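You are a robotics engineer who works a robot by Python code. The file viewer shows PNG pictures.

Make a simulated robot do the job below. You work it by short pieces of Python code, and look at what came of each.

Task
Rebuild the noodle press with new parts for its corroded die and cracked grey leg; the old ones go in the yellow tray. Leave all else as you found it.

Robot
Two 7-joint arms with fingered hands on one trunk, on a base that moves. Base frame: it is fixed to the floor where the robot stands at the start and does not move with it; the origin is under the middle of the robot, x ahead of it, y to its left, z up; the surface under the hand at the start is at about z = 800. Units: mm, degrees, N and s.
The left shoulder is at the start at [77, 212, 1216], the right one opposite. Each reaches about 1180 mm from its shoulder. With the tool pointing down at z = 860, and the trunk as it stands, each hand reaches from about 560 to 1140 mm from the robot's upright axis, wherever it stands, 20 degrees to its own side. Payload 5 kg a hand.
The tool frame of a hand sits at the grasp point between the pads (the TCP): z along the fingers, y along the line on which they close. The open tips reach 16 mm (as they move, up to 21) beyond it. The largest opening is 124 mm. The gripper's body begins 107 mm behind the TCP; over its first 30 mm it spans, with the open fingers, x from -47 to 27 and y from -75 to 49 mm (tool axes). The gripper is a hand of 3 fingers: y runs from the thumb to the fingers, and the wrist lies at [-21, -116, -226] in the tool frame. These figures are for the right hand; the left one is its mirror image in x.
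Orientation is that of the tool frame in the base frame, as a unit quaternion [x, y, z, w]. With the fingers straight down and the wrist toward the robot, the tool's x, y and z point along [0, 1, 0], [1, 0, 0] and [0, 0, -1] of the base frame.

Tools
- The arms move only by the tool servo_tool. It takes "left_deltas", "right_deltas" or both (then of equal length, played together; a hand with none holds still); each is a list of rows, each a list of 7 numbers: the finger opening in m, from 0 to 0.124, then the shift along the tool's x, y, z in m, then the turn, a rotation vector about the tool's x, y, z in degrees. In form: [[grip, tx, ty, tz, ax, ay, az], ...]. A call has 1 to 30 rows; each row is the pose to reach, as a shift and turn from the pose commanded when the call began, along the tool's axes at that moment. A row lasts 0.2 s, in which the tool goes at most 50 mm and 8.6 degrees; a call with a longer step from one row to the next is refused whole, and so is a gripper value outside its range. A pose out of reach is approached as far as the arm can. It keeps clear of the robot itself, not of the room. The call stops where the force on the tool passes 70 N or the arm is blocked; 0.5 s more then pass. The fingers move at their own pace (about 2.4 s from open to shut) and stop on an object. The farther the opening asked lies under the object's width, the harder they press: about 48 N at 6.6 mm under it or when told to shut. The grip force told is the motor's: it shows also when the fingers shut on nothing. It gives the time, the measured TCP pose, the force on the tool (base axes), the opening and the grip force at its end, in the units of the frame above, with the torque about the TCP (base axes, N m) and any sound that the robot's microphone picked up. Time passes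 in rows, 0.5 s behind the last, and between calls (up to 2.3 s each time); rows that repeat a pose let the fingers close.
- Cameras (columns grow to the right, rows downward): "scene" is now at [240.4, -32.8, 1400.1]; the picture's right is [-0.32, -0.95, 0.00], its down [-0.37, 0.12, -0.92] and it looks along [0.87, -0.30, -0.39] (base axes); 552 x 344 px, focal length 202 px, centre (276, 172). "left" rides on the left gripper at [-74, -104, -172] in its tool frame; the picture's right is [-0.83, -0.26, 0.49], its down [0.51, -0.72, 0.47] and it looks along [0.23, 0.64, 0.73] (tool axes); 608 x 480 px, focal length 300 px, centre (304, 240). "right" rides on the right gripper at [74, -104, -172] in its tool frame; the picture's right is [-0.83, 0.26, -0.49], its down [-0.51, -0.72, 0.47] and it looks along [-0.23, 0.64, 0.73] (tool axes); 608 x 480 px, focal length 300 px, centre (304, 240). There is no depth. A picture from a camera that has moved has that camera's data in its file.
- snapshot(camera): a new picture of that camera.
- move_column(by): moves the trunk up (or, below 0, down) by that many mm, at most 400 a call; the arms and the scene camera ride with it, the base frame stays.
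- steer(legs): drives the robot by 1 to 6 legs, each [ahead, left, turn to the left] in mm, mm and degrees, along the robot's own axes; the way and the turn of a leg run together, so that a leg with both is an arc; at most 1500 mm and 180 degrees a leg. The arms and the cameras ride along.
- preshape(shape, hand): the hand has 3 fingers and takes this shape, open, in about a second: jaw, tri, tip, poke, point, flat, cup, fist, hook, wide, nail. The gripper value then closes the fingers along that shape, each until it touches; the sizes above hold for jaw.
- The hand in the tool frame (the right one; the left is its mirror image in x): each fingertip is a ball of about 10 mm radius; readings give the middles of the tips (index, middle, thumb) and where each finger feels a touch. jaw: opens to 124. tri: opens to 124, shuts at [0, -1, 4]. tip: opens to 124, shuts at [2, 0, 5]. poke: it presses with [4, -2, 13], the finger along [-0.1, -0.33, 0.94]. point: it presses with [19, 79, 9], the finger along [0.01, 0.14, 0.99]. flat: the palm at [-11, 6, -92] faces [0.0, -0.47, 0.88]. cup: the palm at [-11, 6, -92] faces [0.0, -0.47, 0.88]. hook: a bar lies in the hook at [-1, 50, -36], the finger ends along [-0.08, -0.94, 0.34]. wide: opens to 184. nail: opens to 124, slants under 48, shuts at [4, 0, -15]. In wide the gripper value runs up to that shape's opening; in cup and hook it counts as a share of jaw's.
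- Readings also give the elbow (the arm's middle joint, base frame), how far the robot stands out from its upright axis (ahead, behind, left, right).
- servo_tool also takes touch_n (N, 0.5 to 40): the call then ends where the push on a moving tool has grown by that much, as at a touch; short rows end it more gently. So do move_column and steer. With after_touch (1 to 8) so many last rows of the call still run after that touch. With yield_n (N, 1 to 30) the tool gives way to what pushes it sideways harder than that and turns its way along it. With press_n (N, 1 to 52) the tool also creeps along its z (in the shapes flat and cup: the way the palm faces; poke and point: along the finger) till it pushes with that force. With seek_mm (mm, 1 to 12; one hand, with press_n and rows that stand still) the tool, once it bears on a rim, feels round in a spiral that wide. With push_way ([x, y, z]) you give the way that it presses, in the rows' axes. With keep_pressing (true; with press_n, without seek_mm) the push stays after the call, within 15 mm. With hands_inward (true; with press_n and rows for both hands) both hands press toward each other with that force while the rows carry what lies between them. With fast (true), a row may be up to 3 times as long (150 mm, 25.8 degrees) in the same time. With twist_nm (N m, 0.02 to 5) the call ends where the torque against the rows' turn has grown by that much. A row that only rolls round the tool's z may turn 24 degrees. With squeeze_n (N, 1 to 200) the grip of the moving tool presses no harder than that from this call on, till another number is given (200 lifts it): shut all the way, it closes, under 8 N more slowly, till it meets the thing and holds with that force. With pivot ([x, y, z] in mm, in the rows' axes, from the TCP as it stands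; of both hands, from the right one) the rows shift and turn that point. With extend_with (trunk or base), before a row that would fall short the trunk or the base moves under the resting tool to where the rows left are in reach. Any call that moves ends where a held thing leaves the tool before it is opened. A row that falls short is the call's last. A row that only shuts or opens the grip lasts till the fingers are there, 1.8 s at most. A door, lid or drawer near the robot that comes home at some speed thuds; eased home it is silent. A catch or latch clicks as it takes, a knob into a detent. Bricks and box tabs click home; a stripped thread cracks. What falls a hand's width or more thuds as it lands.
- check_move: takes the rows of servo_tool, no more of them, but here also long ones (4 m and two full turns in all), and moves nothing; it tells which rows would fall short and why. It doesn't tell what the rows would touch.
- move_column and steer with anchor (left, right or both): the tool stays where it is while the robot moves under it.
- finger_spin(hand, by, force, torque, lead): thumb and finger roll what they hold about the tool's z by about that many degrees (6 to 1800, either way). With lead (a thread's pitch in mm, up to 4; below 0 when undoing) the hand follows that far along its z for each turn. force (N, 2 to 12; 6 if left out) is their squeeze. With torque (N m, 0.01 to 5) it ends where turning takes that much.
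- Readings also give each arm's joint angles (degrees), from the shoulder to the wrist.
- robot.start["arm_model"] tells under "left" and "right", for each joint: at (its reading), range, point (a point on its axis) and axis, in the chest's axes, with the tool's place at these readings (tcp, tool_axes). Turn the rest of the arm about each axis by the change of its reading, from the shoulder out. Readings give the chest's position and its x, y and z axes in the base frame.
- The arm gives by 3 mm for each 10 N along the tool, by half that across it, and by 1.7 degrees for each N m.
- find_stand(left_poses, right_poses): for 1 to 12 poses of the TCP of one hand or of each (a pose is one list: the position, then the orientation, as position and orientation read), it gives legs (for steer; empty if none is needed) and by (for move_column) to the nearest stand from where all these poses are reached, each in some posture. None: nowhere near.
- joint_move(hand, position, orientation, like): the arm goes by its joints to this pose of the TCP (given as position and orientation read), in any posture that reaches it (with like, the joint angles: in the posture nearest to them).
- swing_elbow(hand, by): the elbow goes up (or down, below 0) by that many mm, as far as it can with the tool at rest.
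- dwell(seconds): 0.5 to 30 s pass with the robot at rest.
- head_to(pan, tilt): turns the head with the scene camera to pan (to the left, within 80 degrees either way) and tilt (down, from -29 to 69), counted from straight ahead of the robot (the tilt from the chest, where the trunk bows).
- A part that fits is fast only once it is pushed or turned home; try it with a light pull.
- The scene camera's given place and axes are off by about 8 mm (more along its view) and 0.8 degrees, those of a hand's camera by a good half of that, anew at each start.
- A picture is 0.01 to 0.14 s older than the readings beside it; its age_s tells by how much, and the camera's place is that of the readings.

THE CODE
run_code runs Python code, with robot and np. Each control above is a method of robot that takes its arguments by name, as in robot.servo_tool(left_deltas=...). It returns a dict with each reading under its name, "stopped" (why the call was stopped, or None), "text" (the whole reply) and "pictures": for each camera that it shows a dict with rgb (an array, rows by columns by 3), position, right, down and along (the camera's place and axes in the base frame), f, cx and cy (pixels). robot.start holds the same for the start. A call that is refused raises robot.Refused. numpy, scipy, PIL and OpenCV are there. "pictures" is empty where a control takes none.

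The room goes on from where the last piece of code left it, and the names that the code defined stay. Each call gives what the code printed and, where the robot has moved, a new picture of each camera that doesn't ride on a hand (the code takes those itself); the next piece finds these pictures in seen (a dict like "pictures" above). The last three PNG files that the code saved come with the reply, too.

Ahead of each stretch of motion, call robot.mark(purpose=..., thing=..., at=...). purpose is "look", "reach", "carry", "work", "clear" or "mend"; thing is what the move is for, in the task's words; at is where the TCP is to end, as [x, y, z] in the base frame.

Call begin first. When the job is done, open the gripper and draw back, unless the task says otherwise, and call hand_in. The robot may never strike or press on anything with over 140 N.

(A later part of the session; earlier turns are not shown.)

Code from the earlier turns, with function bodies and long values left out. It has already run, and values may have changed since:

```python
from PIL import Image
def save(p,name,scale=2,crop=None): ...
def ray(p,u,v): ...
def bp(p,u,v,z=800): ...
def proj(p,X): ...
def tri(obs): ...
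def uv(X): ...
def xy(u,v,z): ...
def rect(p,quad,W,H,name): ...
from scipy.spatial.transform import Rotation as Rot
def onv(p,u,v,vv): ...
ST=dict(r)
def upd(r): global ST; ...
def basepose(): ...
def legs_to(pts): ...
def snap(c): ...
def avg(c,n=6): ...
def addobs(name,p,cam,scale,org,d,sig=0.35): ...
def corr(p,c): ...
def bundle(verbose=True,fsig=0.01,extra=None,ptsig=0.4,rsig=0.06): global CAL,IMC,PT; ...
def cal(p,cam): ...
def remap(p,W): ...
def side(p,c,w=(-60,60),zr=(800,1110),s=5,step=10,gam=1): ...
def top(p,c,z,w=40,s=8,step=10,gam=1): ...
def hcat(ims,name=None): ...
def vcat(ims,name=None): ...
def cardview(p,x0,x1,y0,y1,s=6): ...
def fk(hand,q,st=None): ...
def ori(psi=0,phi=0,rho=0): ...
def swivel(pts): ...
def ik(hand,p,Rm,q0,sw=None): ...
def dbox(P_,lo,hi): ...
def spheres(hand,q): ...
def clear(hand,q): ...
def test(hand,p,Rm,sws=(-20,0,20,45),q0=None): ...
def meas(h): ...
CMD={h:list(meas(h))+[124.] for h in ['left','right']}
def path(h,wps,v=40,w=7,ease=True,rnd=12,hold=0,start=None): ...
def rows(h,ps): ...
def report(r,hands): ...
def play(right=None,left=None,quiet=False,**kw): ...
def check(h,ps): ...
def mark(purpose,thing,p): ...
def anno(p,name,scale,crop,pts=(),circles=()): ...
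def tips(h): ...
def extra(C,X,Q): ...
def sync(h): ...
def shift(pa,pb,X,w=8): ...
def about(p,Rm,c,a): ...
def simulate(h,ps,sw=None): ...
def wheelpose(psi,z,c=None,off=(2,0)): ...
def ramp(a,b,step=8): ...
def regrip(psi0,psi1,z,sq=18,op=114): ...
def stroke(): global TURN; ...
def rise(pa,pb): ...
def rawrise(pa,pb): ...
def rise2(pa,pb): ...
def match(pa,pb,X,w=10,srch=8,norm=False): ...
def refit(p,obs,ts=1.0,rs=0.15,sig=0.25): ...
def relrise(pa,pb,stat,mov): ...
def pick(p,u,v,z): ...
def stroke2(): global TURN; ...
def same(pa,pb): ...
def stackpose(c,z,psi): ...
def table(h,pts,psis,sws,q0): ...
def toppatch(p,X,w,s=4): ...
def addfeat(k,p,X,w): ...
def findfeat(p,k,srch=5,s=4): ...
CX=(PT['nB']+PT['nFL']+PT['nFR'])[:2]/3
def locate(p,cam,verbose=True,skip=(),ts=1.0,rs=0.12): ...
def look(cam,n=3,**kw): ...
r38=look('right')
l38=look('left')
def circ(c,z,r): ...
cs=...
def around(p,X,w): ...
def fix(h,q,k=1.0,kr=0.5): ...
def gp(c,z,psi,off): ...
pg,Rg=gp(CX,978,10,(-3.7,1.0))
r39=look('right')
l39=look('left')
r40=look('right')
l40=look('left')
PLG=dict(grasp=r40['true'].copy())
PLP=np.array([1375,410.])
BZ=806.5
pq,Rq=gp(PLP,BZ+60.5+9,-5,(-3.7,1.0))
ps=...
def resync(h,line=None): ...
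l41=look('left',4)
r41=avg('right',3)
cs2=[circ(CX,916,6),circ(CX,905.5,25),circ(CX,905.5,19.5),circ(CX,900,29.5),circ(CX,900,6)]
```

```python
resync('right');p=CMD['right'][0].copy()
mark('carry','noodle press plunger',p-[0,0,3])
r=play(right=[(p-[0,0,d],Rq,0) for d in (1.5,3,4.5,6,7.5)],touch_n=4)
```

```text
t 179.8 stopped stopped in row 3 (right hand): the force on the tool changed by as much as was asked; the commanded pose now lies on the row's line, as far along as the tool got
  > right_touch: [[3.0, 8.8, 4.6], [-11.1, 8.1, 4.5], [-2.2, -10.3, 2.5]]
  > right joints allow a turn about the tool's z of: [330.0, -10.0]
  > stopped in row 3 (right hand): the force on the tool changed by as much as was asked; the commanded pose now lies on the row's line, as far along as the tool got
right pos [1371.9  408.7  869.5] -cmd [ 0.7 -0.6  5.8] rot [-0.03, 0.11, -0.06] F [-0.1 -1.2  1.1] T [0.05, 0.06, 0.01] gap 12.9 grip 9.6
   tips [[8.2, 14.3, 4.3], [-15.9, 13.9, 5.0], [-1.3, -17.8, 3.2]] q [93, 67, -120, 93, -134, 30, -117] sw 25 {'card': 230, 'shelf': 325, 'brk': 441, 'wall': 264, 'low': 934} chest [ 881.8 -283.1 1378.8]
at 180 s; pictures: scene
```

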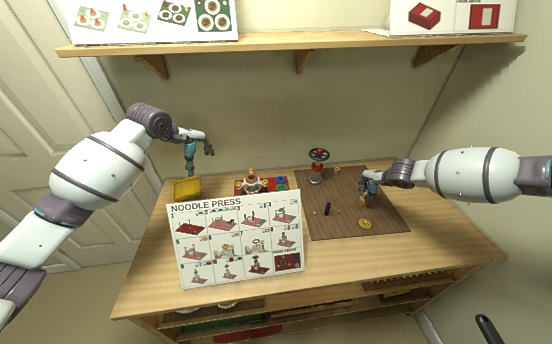

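```python
resync('right');p=CMD['right'][0].copy();PLG['park']=p.copy();PLG['R']=Rq;PLG['pic']=avg('right',3)
ps=[(p,Rq,40)]+path('right',[(p+[0,0,45],Rq,40,22),((1230,440,985),ori(3),60),((1050,510,1000),ori(10),100)],rnd=10,start=(p,Rq,40))
simulate('right',ps[::3])
mark('clear','noodle press plunger',ps[-1][0])
r=play(right=ps)
mark('reach','corroded die',(CX[0],CX[1],919))
r=upd(robot.preshape(shape='tip',hand='left'));CMD['left'][2]=r['left_finger_gap'];print(r['left_fingertips'],r['left_finger_gap'])
r=upd(robot.swing_elbow(hand='left',by=300));report(r,['left'])
r42=look('right',4);l42=look('left');print(r42['true']-CMD['right'][0],l42['true']-CMD['left'][0])
cs2=[circ(CX,914.5,6),circ(CX,904.7,25),circ(CX,904.7,19.5),circ(CX,901.3,29.5),circ(CX,899.5,6)]
hcat([anno(l42,None,1.6,(0,0,608,480)),anno(r42,None,9,around(r42,(*CX,900),50),circles=cs2)],'a.png')
side(r42,CX,w=(-45,45),zr=(850,950),s=10).save('b.png')
```

```text
right n 5 worst {'card': 103, 'shelf': 163, 'brk': 194, 'wall': 169, 'low': 933} ikerr 0.0 qend [ 107.   41. -123.   95. -122.   40. -114.]
t 184.4 stopped None
  > right joints allow a turn about the tool's z of: [320.0, -20.0]
right pos [1049.3  509.1 1000.7] -cmd [-0.7 -0.9  0.7] rot [-0.09, 0.21, -0.44] F [1.1 0.9 0.1] T [0.04, 0.0, -0.01] gap 99.0 grip 0.1
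   tips [[8.7, 58.9, 5.6], [-16.0, 58.6, 5.2], [-0.8, -60.0, 3.6]] q [101, 42, -114, 94, -123, 44, -119] sw 17 {'card': 118, 'shelf': 159, 'brk': 189, 'wall': 164, 'low': 1066} chest [ 881.6 -285.  1380.8]
[[-0.6, 66.9, 5.5], [13.0, -3.7, -54.0], [0.6, -71.9, 2.2]] 112.8
t 188.5 stopped None
left pos [ 690.2  501.2 1062.9] -cmd [ 0.5  0.4 -1.2] rot [0.1, 0.12, -0.14] F [-0.1  0.1 -0.1] T [-0.02, 0.01, 0.02] gap 112.2 grip 0.1
   tips [[-0.1, 66.7, 5.3], [13.3, -3.8, -57.7], [0.2, -72.3, 1.4]] q [112, 45, -121, 95, 77, -35, 34] sw 22 {'card': 161, 'shelf': 104, 'brk': 140, 'wall': 172, 'low': 1129} chest [ 880.5 -283.3 1379.2]
locate right 14 res 0.07 tcp corr [ 1.9 -1.4 -0.8] rot [-0.1, 0.01, -0.09]
locate left 8 res 0.54 tcp corr [-1.2 -0.7 -0.3] rot [-0.1, -0.03, -0.01]
[ 0.8 -2.3 -0.1] [-0.7 -0.3 -1.5]
at 190 s; pictures: scene, a.png, b.png
```

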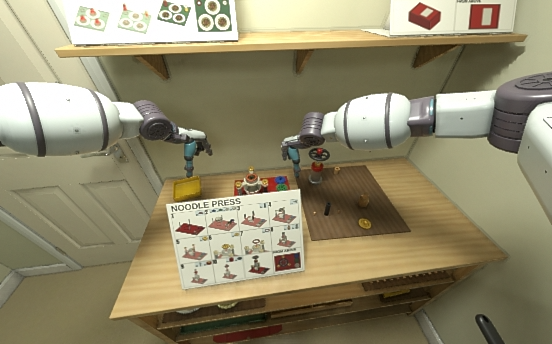

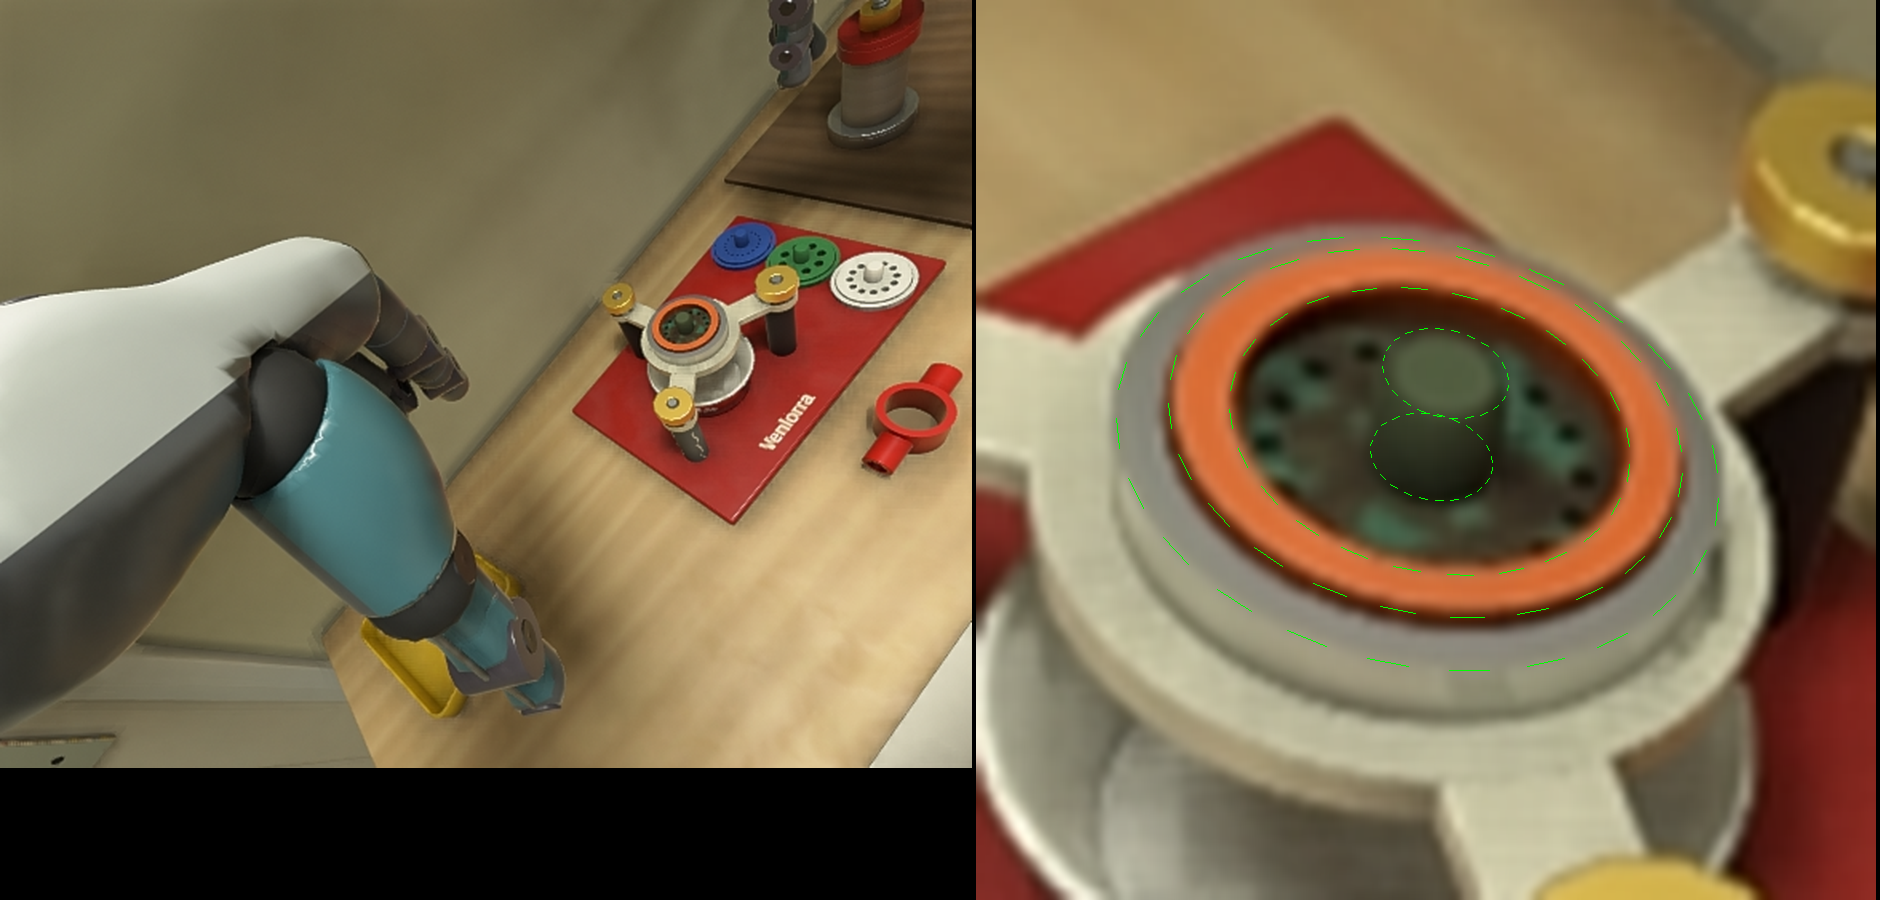

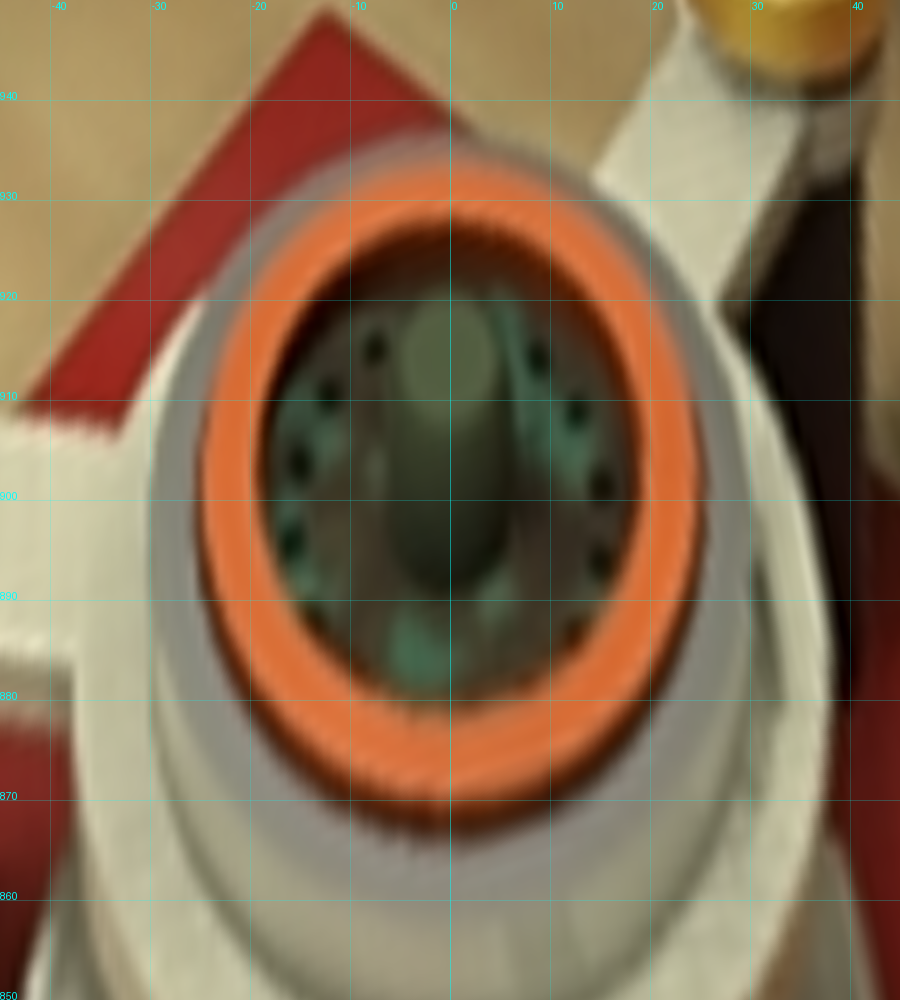

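```python
fix('left',l42,k=.6);fix('right',r42,k=.6)
pd,Rd=gp(CX,919,-35,(-1.2,0))
ps=path('left',[(pd+[-30,-10,70],Rd,24),(pd+[0,0,16],Rd,19,18)],rnd=10,hold=1)
simulate('left',ps[::3])
mark('reach','corroded die',pd)
r=play(left=ps)
l43=look('left');r43=look('right');print(l43['true']-CMD['left'][0])
def ttips(h,q): return [q['true']+q['R']@np.array(t) for t in ST[h+'_fingertips']]
tp=ttips('left',l43);print(np.array(tp))
hcat([anno(l43,None,5,(220,230,400,410),circles=cs2,pts=[(tp[0],9),(tp[2],10)]),anno(r43,None,9,around(r43,(*CX,915),55),circles=cs2,pts=[(tp[0],9),(tp[2],10)])],'a.png')
```

```text
left n 5 worst {'card': 107, 'shelf': 107, 'brk': 143, 'wall': 109, 'low': 999} ikerr 0.0 qend [  96.   22. -117.   72.   81.  -29.   26.]
t 193.2 stopped None
  > left joints allow a turn about the tool's z of: [0.0, 0.0]
left pos [874.2 563.4 936.1] -cmd [ 0.  -1.1  1.1] rot [-0.12, 0.11, 0.34] F [0.9 0.5 0. ] T [0.02, -0.01, 0.01] gap 16.9 grip 0.0
   tips [[-2.4, 17.3, 5.2], [13.3, -3.8, -57.7], [-0.8, -18.0, 3.4]] q [97, 22, -119, 72, 82, -28, 26] sw 24 {'card': 111, 'shelf': 150, 'brk': 197, 'wall': 109, 'low': 1000} chest [ 881.6 -285.1 1379.9]
locate left 11 res 0.25 tcp corr [0.4 2.2 1.5] rot [0.09, -0.1, -0.06]
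locate right 13 res 0.14 tcp corr [ 0.9 -1.   0. ] rot [-0.05, -0.05, -0.06]
[0.4 1.1 2.6]
[[886.4 578.5 932.3]
 [861.6 570.2 995.3]
 [865.  550.3 934.2]]
at 193 s; pictures: scene, a.png
```

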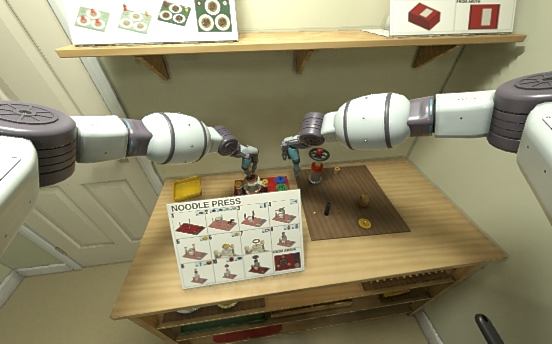

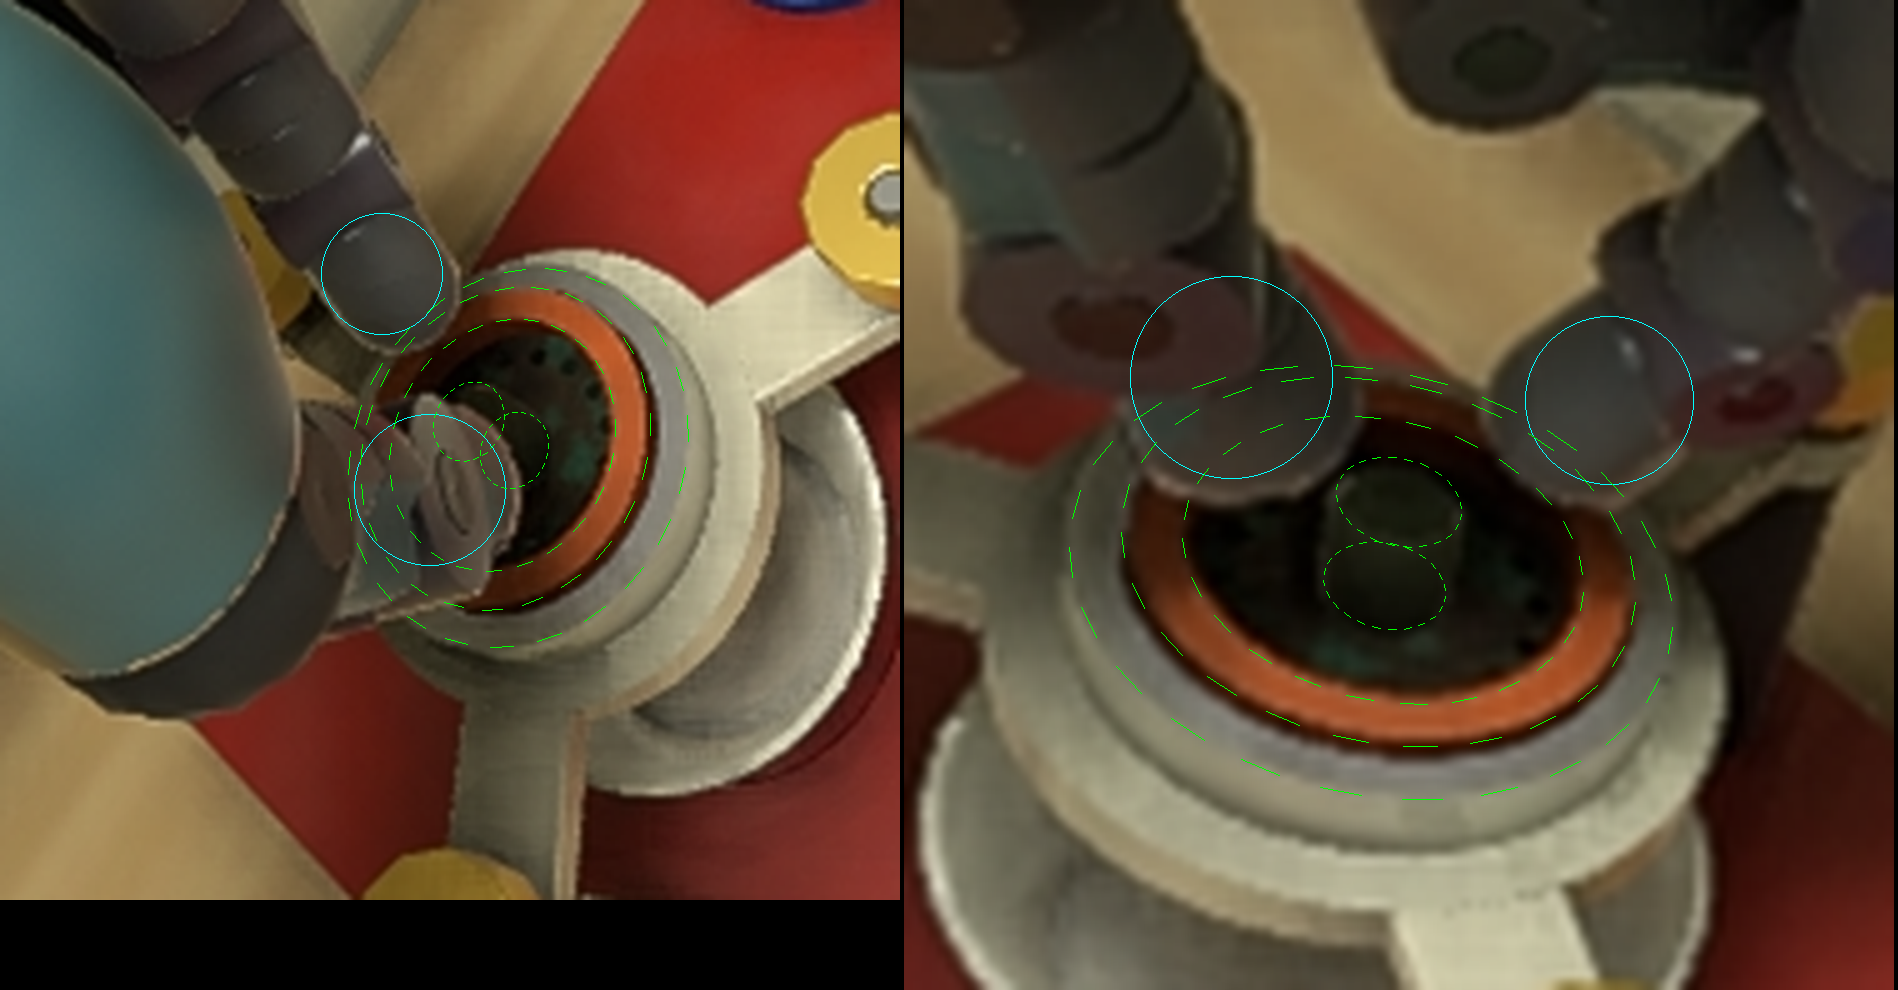

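```python
fix('left',l43,k=.85)
pd,Rd=gp(CX,919,-35,(-1.6,-0.2))
mark('reach','corroded die',pd)
r=play(left=[(pd+[0,0,d],Rd,21) for d in (13,9,6,4,2.5,1,-0.5,-2,-3.5,-5)],touch_n=4)
l44=look('left');r44=look('right');print(l44['true']-pd)
tp=ttips('left',l44);print(np.array(tp))
hcat([anno(l44,None,5,(220,230,400,410),circles=cs2,pts=[(tp[0],9),(tp[2],10)]),anno(r44,None,9,around(r44,(*CX,915),55),circles=cs2,pts=[(tp[0],9),(tp[2],10)])],'a.png')
```

```text
t 195.1 stopped stopped in row 7 (left hand): the force on the tool changed by as much as was asked; the commanded pose now lies on the row's line, as far along as the tool got
  > left_touch: [[-6.7, 22.3, 16.7], -, -]
  > left joints allow a turn about the tool's z of: [0.0, 0.0]
  > stopped in row 7 (left hand): the force on the tool changed by as much as was asked; the commanded pose now lies on the row's line, as far along as the tool got
left pos [875.2 564.2 922.4] -cmd [ 1.3 -0.7  8.4] rot [-0.11, -0.23, -0.4] F [ 0.3 -0.3  1.1] T [-0.01, 0.01, 0.02] gap 21.3 grip 0.0
   tips [[-1.8, 19.6, 5.1], [13.4, -3.6, -56.8], [0.2, -20.8, 2.8]] q [96, 22, -118, 71, 82, -27, 24] sw 24 {'card': 100, 'shelf': 160, 'brk': 205, 'wall': 109, 'low': 988} chest [ 881.7 -284.6 1379.7]
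locate left 11 res 0.21 tcp corr [ 0.7  0.7 -0.6] rot [0.02, -0.02, -0.06]
locate right 12 res 0.12 tcp corr [ 0.9 -1.3 -0.7] rot [-0.07, -0.06, -0.06]
[ 2.  -0.   2.8]
[[888.8 579.8 916.7]
 [862.7 569.8 978.6]
 [863.7 548.  919. ]]
at 195 s; pictures: scene, a.png
```

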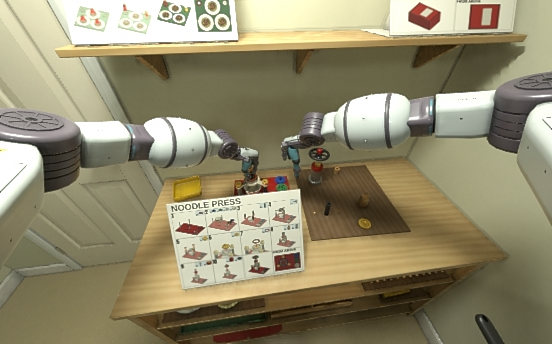

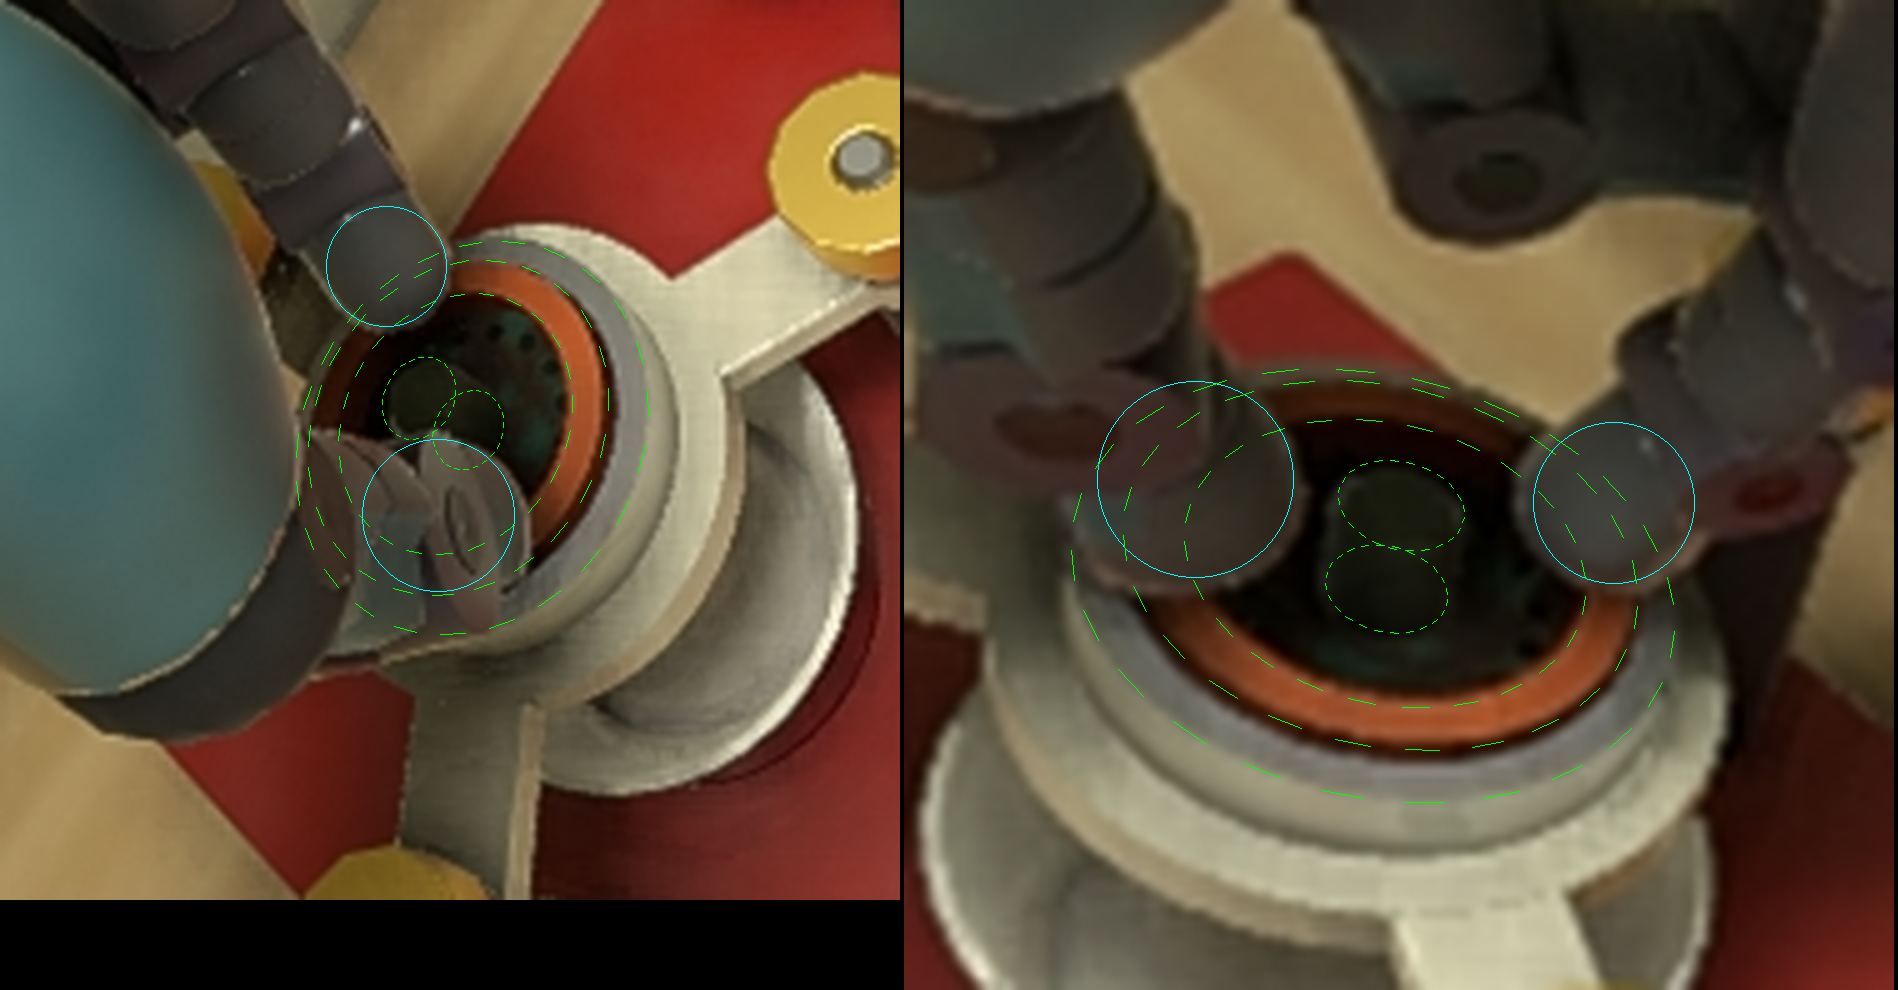

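```python
CMD['left'][0]=l44['true'].copy();z0=l44['true'][2]
p=np.r_[pd[:2]+[0.3,0],z0+0.5]
mark('reach','corroded die',p-[0,0,5])
r=play(left=[(p,Rd,21),(p,Rd,11)]+[(p-[0,0,d],Rd,11) for d in (1.5,3,4.5,6,7.5,9)],touch_n=6,squeeze_n=3)
l45=look('left');r45=look('right');print(l45['true']-pd)
tp=ttips('left',l45);print(np.array(tp))
hcat([anno(l45,None,5,(220,230,400,410),circles=cs2,pts=[(tp[0],9),(tp[2],10)]),anno(r45,None,9,around(r45,(*CX,915),55),circles=cs2,pts=[(tp[0],9),(tp[2],10)])],'a.png')
```

```text
t 197.8 stopped stopped in row 7 (left hand): the force on the tool changed by as much as was asked; the commanded pose now lies on the row's line, as far along as the tool got
  > left_touch: [[-1.8, 9.6, 9.0], -, [-0.9, -8.4, 8.2]]
  > left joints allow a turn about the tool's z of: [0.0, 0.0]
  > stopped in row 7 (left hand): the force on the tool changed by as much as was asked; the commanded pose now lies on the row's line, as far along as the tool got
left pos [873.9 565.3 919.2] -cmd [-0.3  0.4  5.9] rot [-0.11, -0.23, -0.4] F [ 0.3 -0.   2.8] T [-0.01, 0.0, 0.0] gap 10.5 grip 2.5
   tips [[-2.9, 14.2, 4.2], [13.1, -4.8, -62.8], [0.5, -14.1, 3.1]] q [95, 22, -118, 71, 82, -27, 24] sw 23 {'card': 98, 'shelf': 163, 'brk': 207, 'wall': 108, 'low': 985} chest [ 881.6 -285.  1379.7]
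locate left 11 res 0.30 tcp corr [1.  0.3 0.4] rot [0.1, 0.01, -0.01]
locate right 12 res 0.10 tcp corr [ 0.9 -1.3 -0.6] rot [-0.07, -0.06, -0.06]
[1.  0.6 0.6]
[[885.6 575.5 915.5]
 [861.2 569.4 982.4]
 [866.4 554.4 916.5]]
at 198 s; pictures: scene, a.png
```

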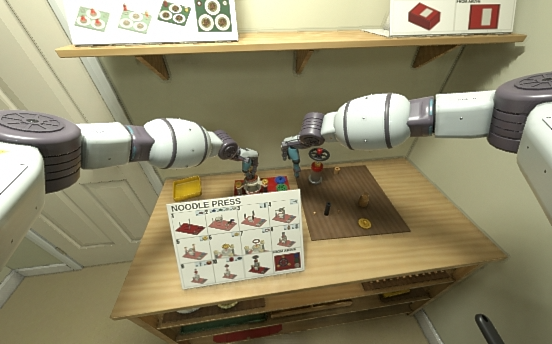

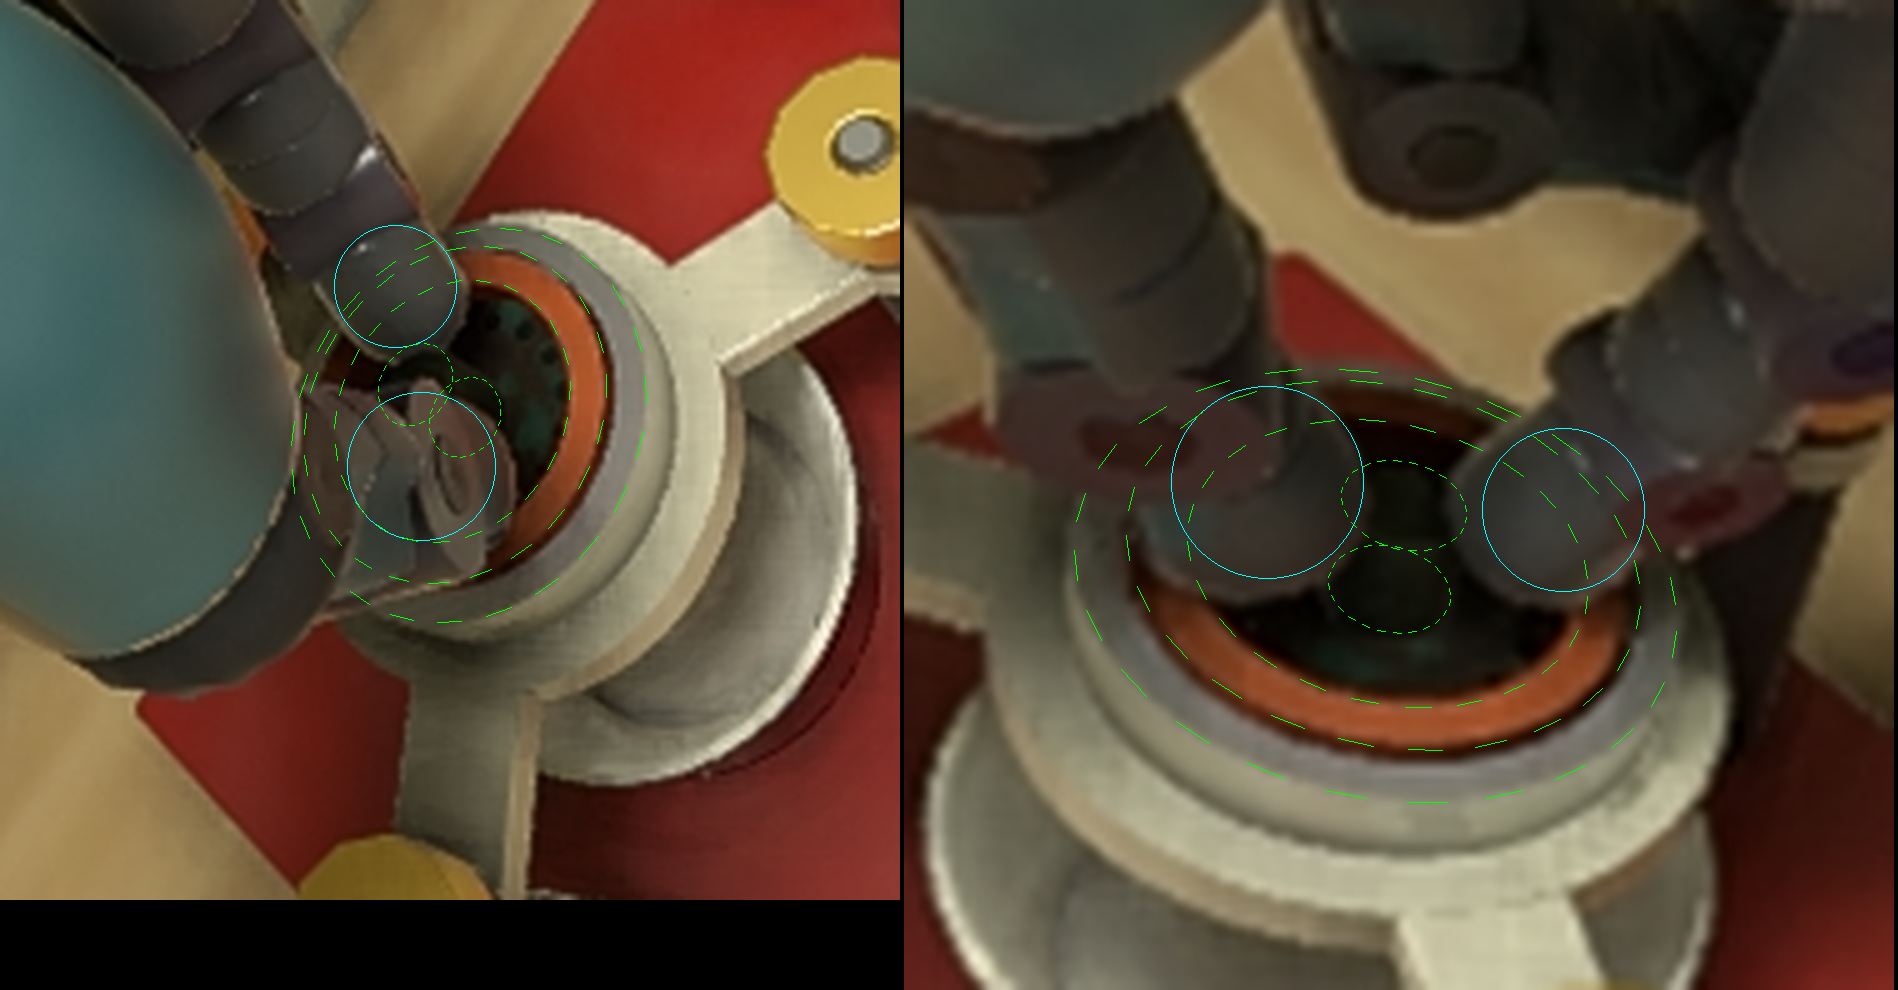

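```python
CMD['left'][0]=np.r_[p[:2],l45['true'][2]-1];p=CMD['left'][0].copy()
mark('reach','corroded die',p)
r=play(left=[(p-[0,0,1.5],Rd,11),(p-[0,0,2.5],Rd,0),(p-[0,0,2.5],Rd,0),(p-[0,0,2.5],Rd,0)],squeeze_n=9)
l46=look('left');print(l46['true'])
mark('carry','corroded die',p+[0,0,16])
r=play(left=[(p+[0,0,d],Rd,0) for d in (0,2.5,5,8,12,16,16,16)])
l47=look('left');r47=look('right');print(l47['true'])
hcat([anno(l47,None,5,(220,230,400,410)),anno(r47,None,9,around(r47,(*CX,915),55))],'a.png')
```

```text
t 199.0 stopped None
  > left_mean force: [0.86, -0.62, 3.53]
  > left_touch: [[-2.2, 7.8, 7.8], -, [-1.7, -5.9, 7.0]]
  > right_mean force: [-0.28, 0.41, 0.37]
  > left joints allow a turn about the tool's z of: [0.0, 0.0]
left pos [873.5 565.2 918.8] -cmd [-0.8  0.3  2.7] rot [0.0, -0.34, -0.4] F [ 1.3 -0.8  4. ] T [0.02, -0.05, -0.01] gap 10.1 grip 9.0
   tips [[-2.8, 12.3, 5.3], [12.0, -4.2, -69.7], [-0.4, -13.5, 3.0]] q [95, 22, -118, 71, 82, -27, 24] sw 23 {'card': 97, 'shelf': 164, 'brk': 208, 'wall': 109, 'low': 984} chest [ 881.9 -285.2 1379.8]
locate left 11 res 0.26 tcp corr [ 0.6 -0.2  0.1] rot [0.1, 0.04, 0.02]
[874.1 565.1 918.9]
t 200.6 stopped stopped in row 6 (left hand): the held thing left the tool; the commanded pose is now the measured one
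  > left joints allow a turn about the tool's z of: [0.0, 0.0]
  > stopped in row 6 (left hand): the held thing left the tool; the commanded pose is now the measured one
left pos [873.1 566.1 929.7] -cmd [-1.2  1.2 -4.9] rot [-0.11, -0.23, -0.4] F [-0.5  0.7  0.7] T [-0.02, 0.01, -0.02] gap 0.1 grip 3.9
   tips [[-3.4, 9.2, 5.9], [12.0, -4.2, -57.2], [-0.2, -9.0, 3.4]] q [96, 22, -117, 72, 82, -28, 24] sw 23 {'card': 103, 'shelf': 158, 'brk': 203, 'wall': 110, 'low': 993} chest [ 882.3 -285.1 1379.5]
locate left 11 res 0.24 tcp corr [ 0.9 -0.2  0.3] rot [0.1, -0.02, -0.15]
locate right 12 res 0.16 tcp corr [ 0.9 -1.6 -0.7] rot [-0.07, -0.06, -0.07]
[874.  565.9 930. ]
at 201 s; pictures: scene, a.png
```

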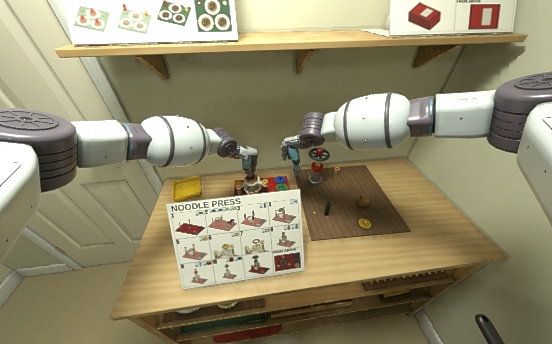

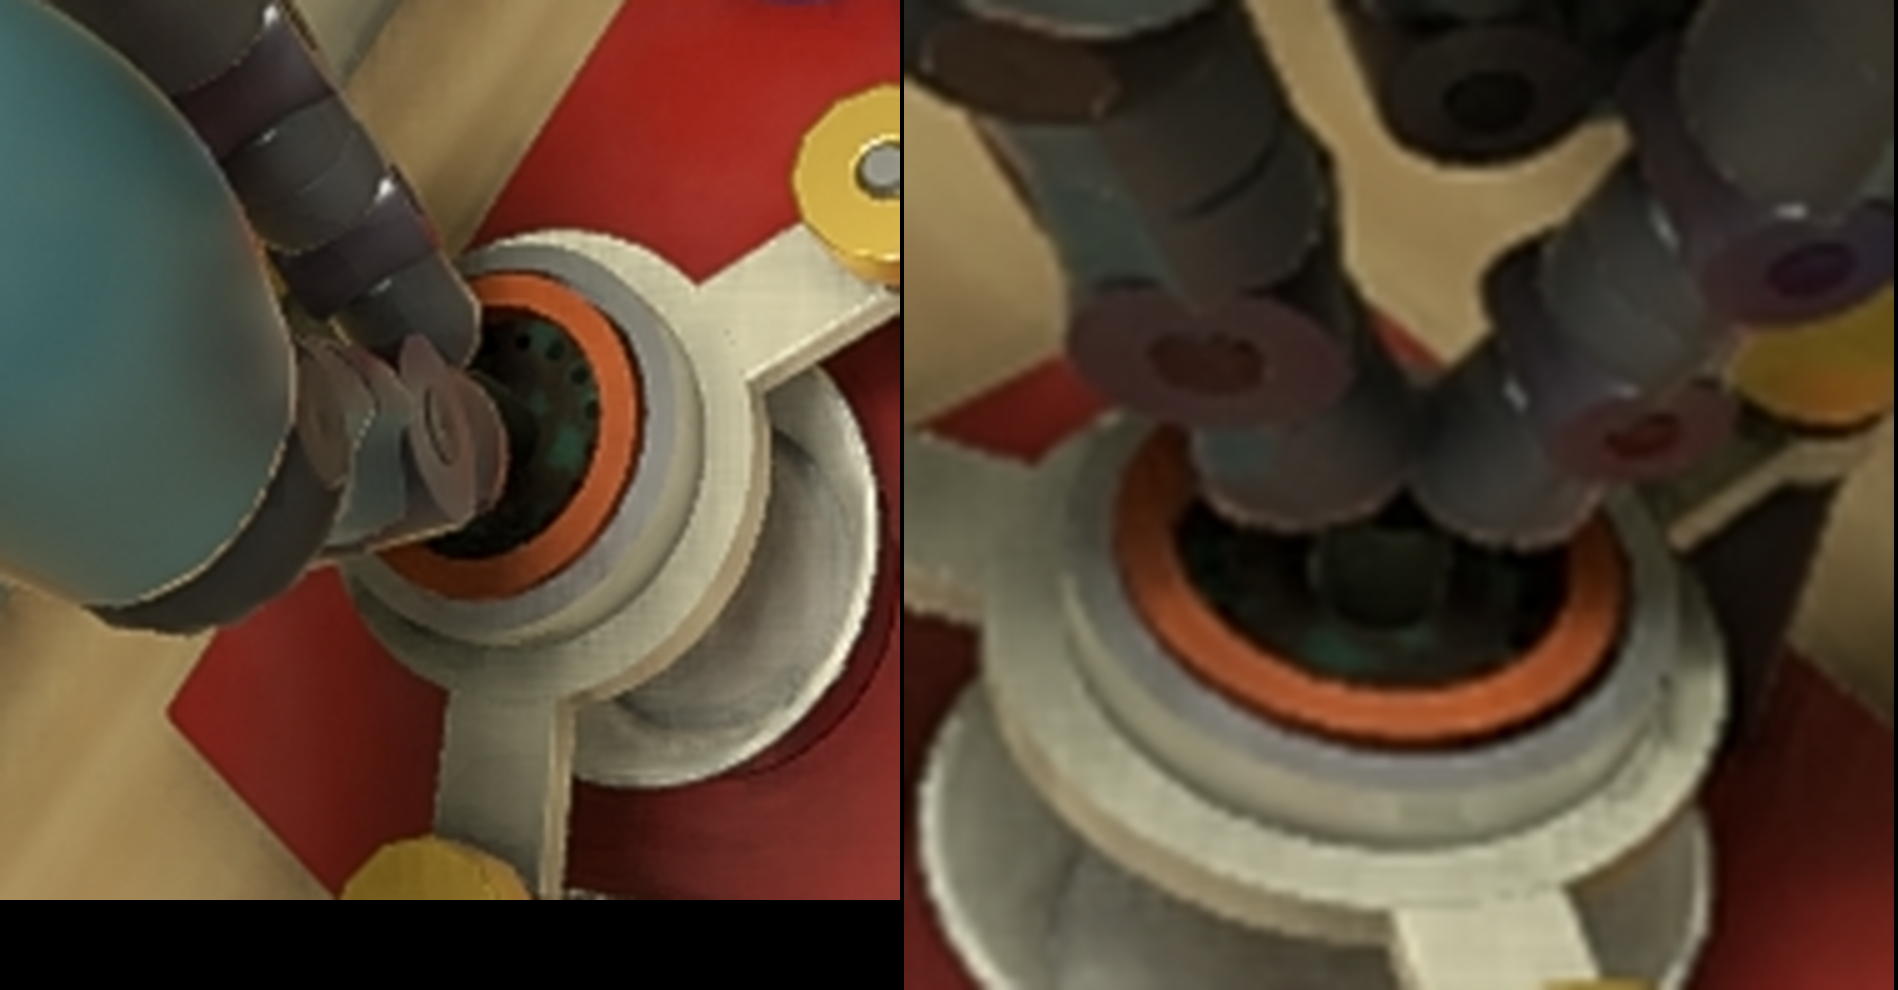

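```python
import inspect
ql=look('left',5);qr=look('right',5)
print(ql['true'],qr['true'],CMD['left'][0],meas('left')[0])
print(uv(ql['position']),uv(qr['position']))
a=anno(ql,None,7,around(ql,(CX[0],CX[1],902),65))
b=anno(qr,None,9,around(qr,(CX[0],CX[1],902),50))
hcat([a,b],'a.png')
hcat([Image.fromarray(ql['rgb']).resize((912,720)),Image.fromarray(qr['rgb']).resize((912,720))],'b.png')
print(ttips('left',ql))
print(ST['text'])
```

```text
locate left 11 res 0.24 tcp corr [ 0.9 -0.2  0.3] rot [0.1, -0.02, -0.15]
locate right 12 res 0.14 tcp corr [ 0.9 -1.6 -0.7] rot [-0.08, -0.06, -0.07]
[874.  565.9 930. ] [1049.6  509.3  999.3] [874.3 564.9 934.6] [873.1 566.1 929.7]
[ 872.9  437.  1100.2] [ 997.2  391.6 1175.3]
[array([882.1, 571.4, 924.1]), array([861.5, 569.5, 987.1]), array([868.9, 558.4, 926.6])]
time_s: 200.6
left_position: [1039.3, -51.6, 929.7]
left_orientation: [0.582, 0.813, -0.001, 0.002]
left_wrist_force: [0.0, 0.9, 0.7]
left_wrist_torque: [-0.01, 0.02, -0.02]
left_finger_gap: 0.1
left_grasp_force: 3.9
left_shape: tip
left_fingertips: [[-3.4, 9.2, 5.9], [12.0, -4.2, -57.2], [-0.2, -9.0, 3.4]]
left_joint angles: [95.8, 22.1, -117.1, 71.5, 82.4, -27.8, 23.9]
left_elbow: [531.0, -151.1, 1346.7]
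right_position: [1149.4, -199.1, 1000.0]
right_orientation: [0.227, 0.974, 0.0, -0.002]
right_wrist_force: [0.5, -0.8, 0.1]
right_wrist_torque: [-0.02, 0.0, -0.01]
right_finger_gap: 100.3
right_grasp_force: 0.0
right_shape: jaw
right_fingertips: [[8.5, 59.8, 5.3], [-15.8, 60.1, 5.1], [0.1, -61.9, 2.0]]
right_joint angles: [101.0, 42.1, -113.8, 94.0, -123.0, 44.5, -118.6]
right_elbow: [1192.9, -718.7, 1387.1]
left joints allow a turn about the tool's z of: [0.0, 0.0]
trunk travel left (down, up): [-561.0, 2.0]
robot x, y, heading: [556.8, -730.4, 54.3]
stands out: [894.0, 260.0, 459.0, 602.0]
chest position: [548.8, -747.3, 1379.5]
chest axes: [[0.5786, 0.8055, -0.1281], [-0.8122, 0.5834, 0.0001], [0.0748, 0.104, 0.9918]]
head pan, tilt: [-8.1, 40.0]
stopped in row 6 (left hand): the held thing left the tool; the commanded pose is now the measured one
at 201 s; pictures: a.png, b.png
```

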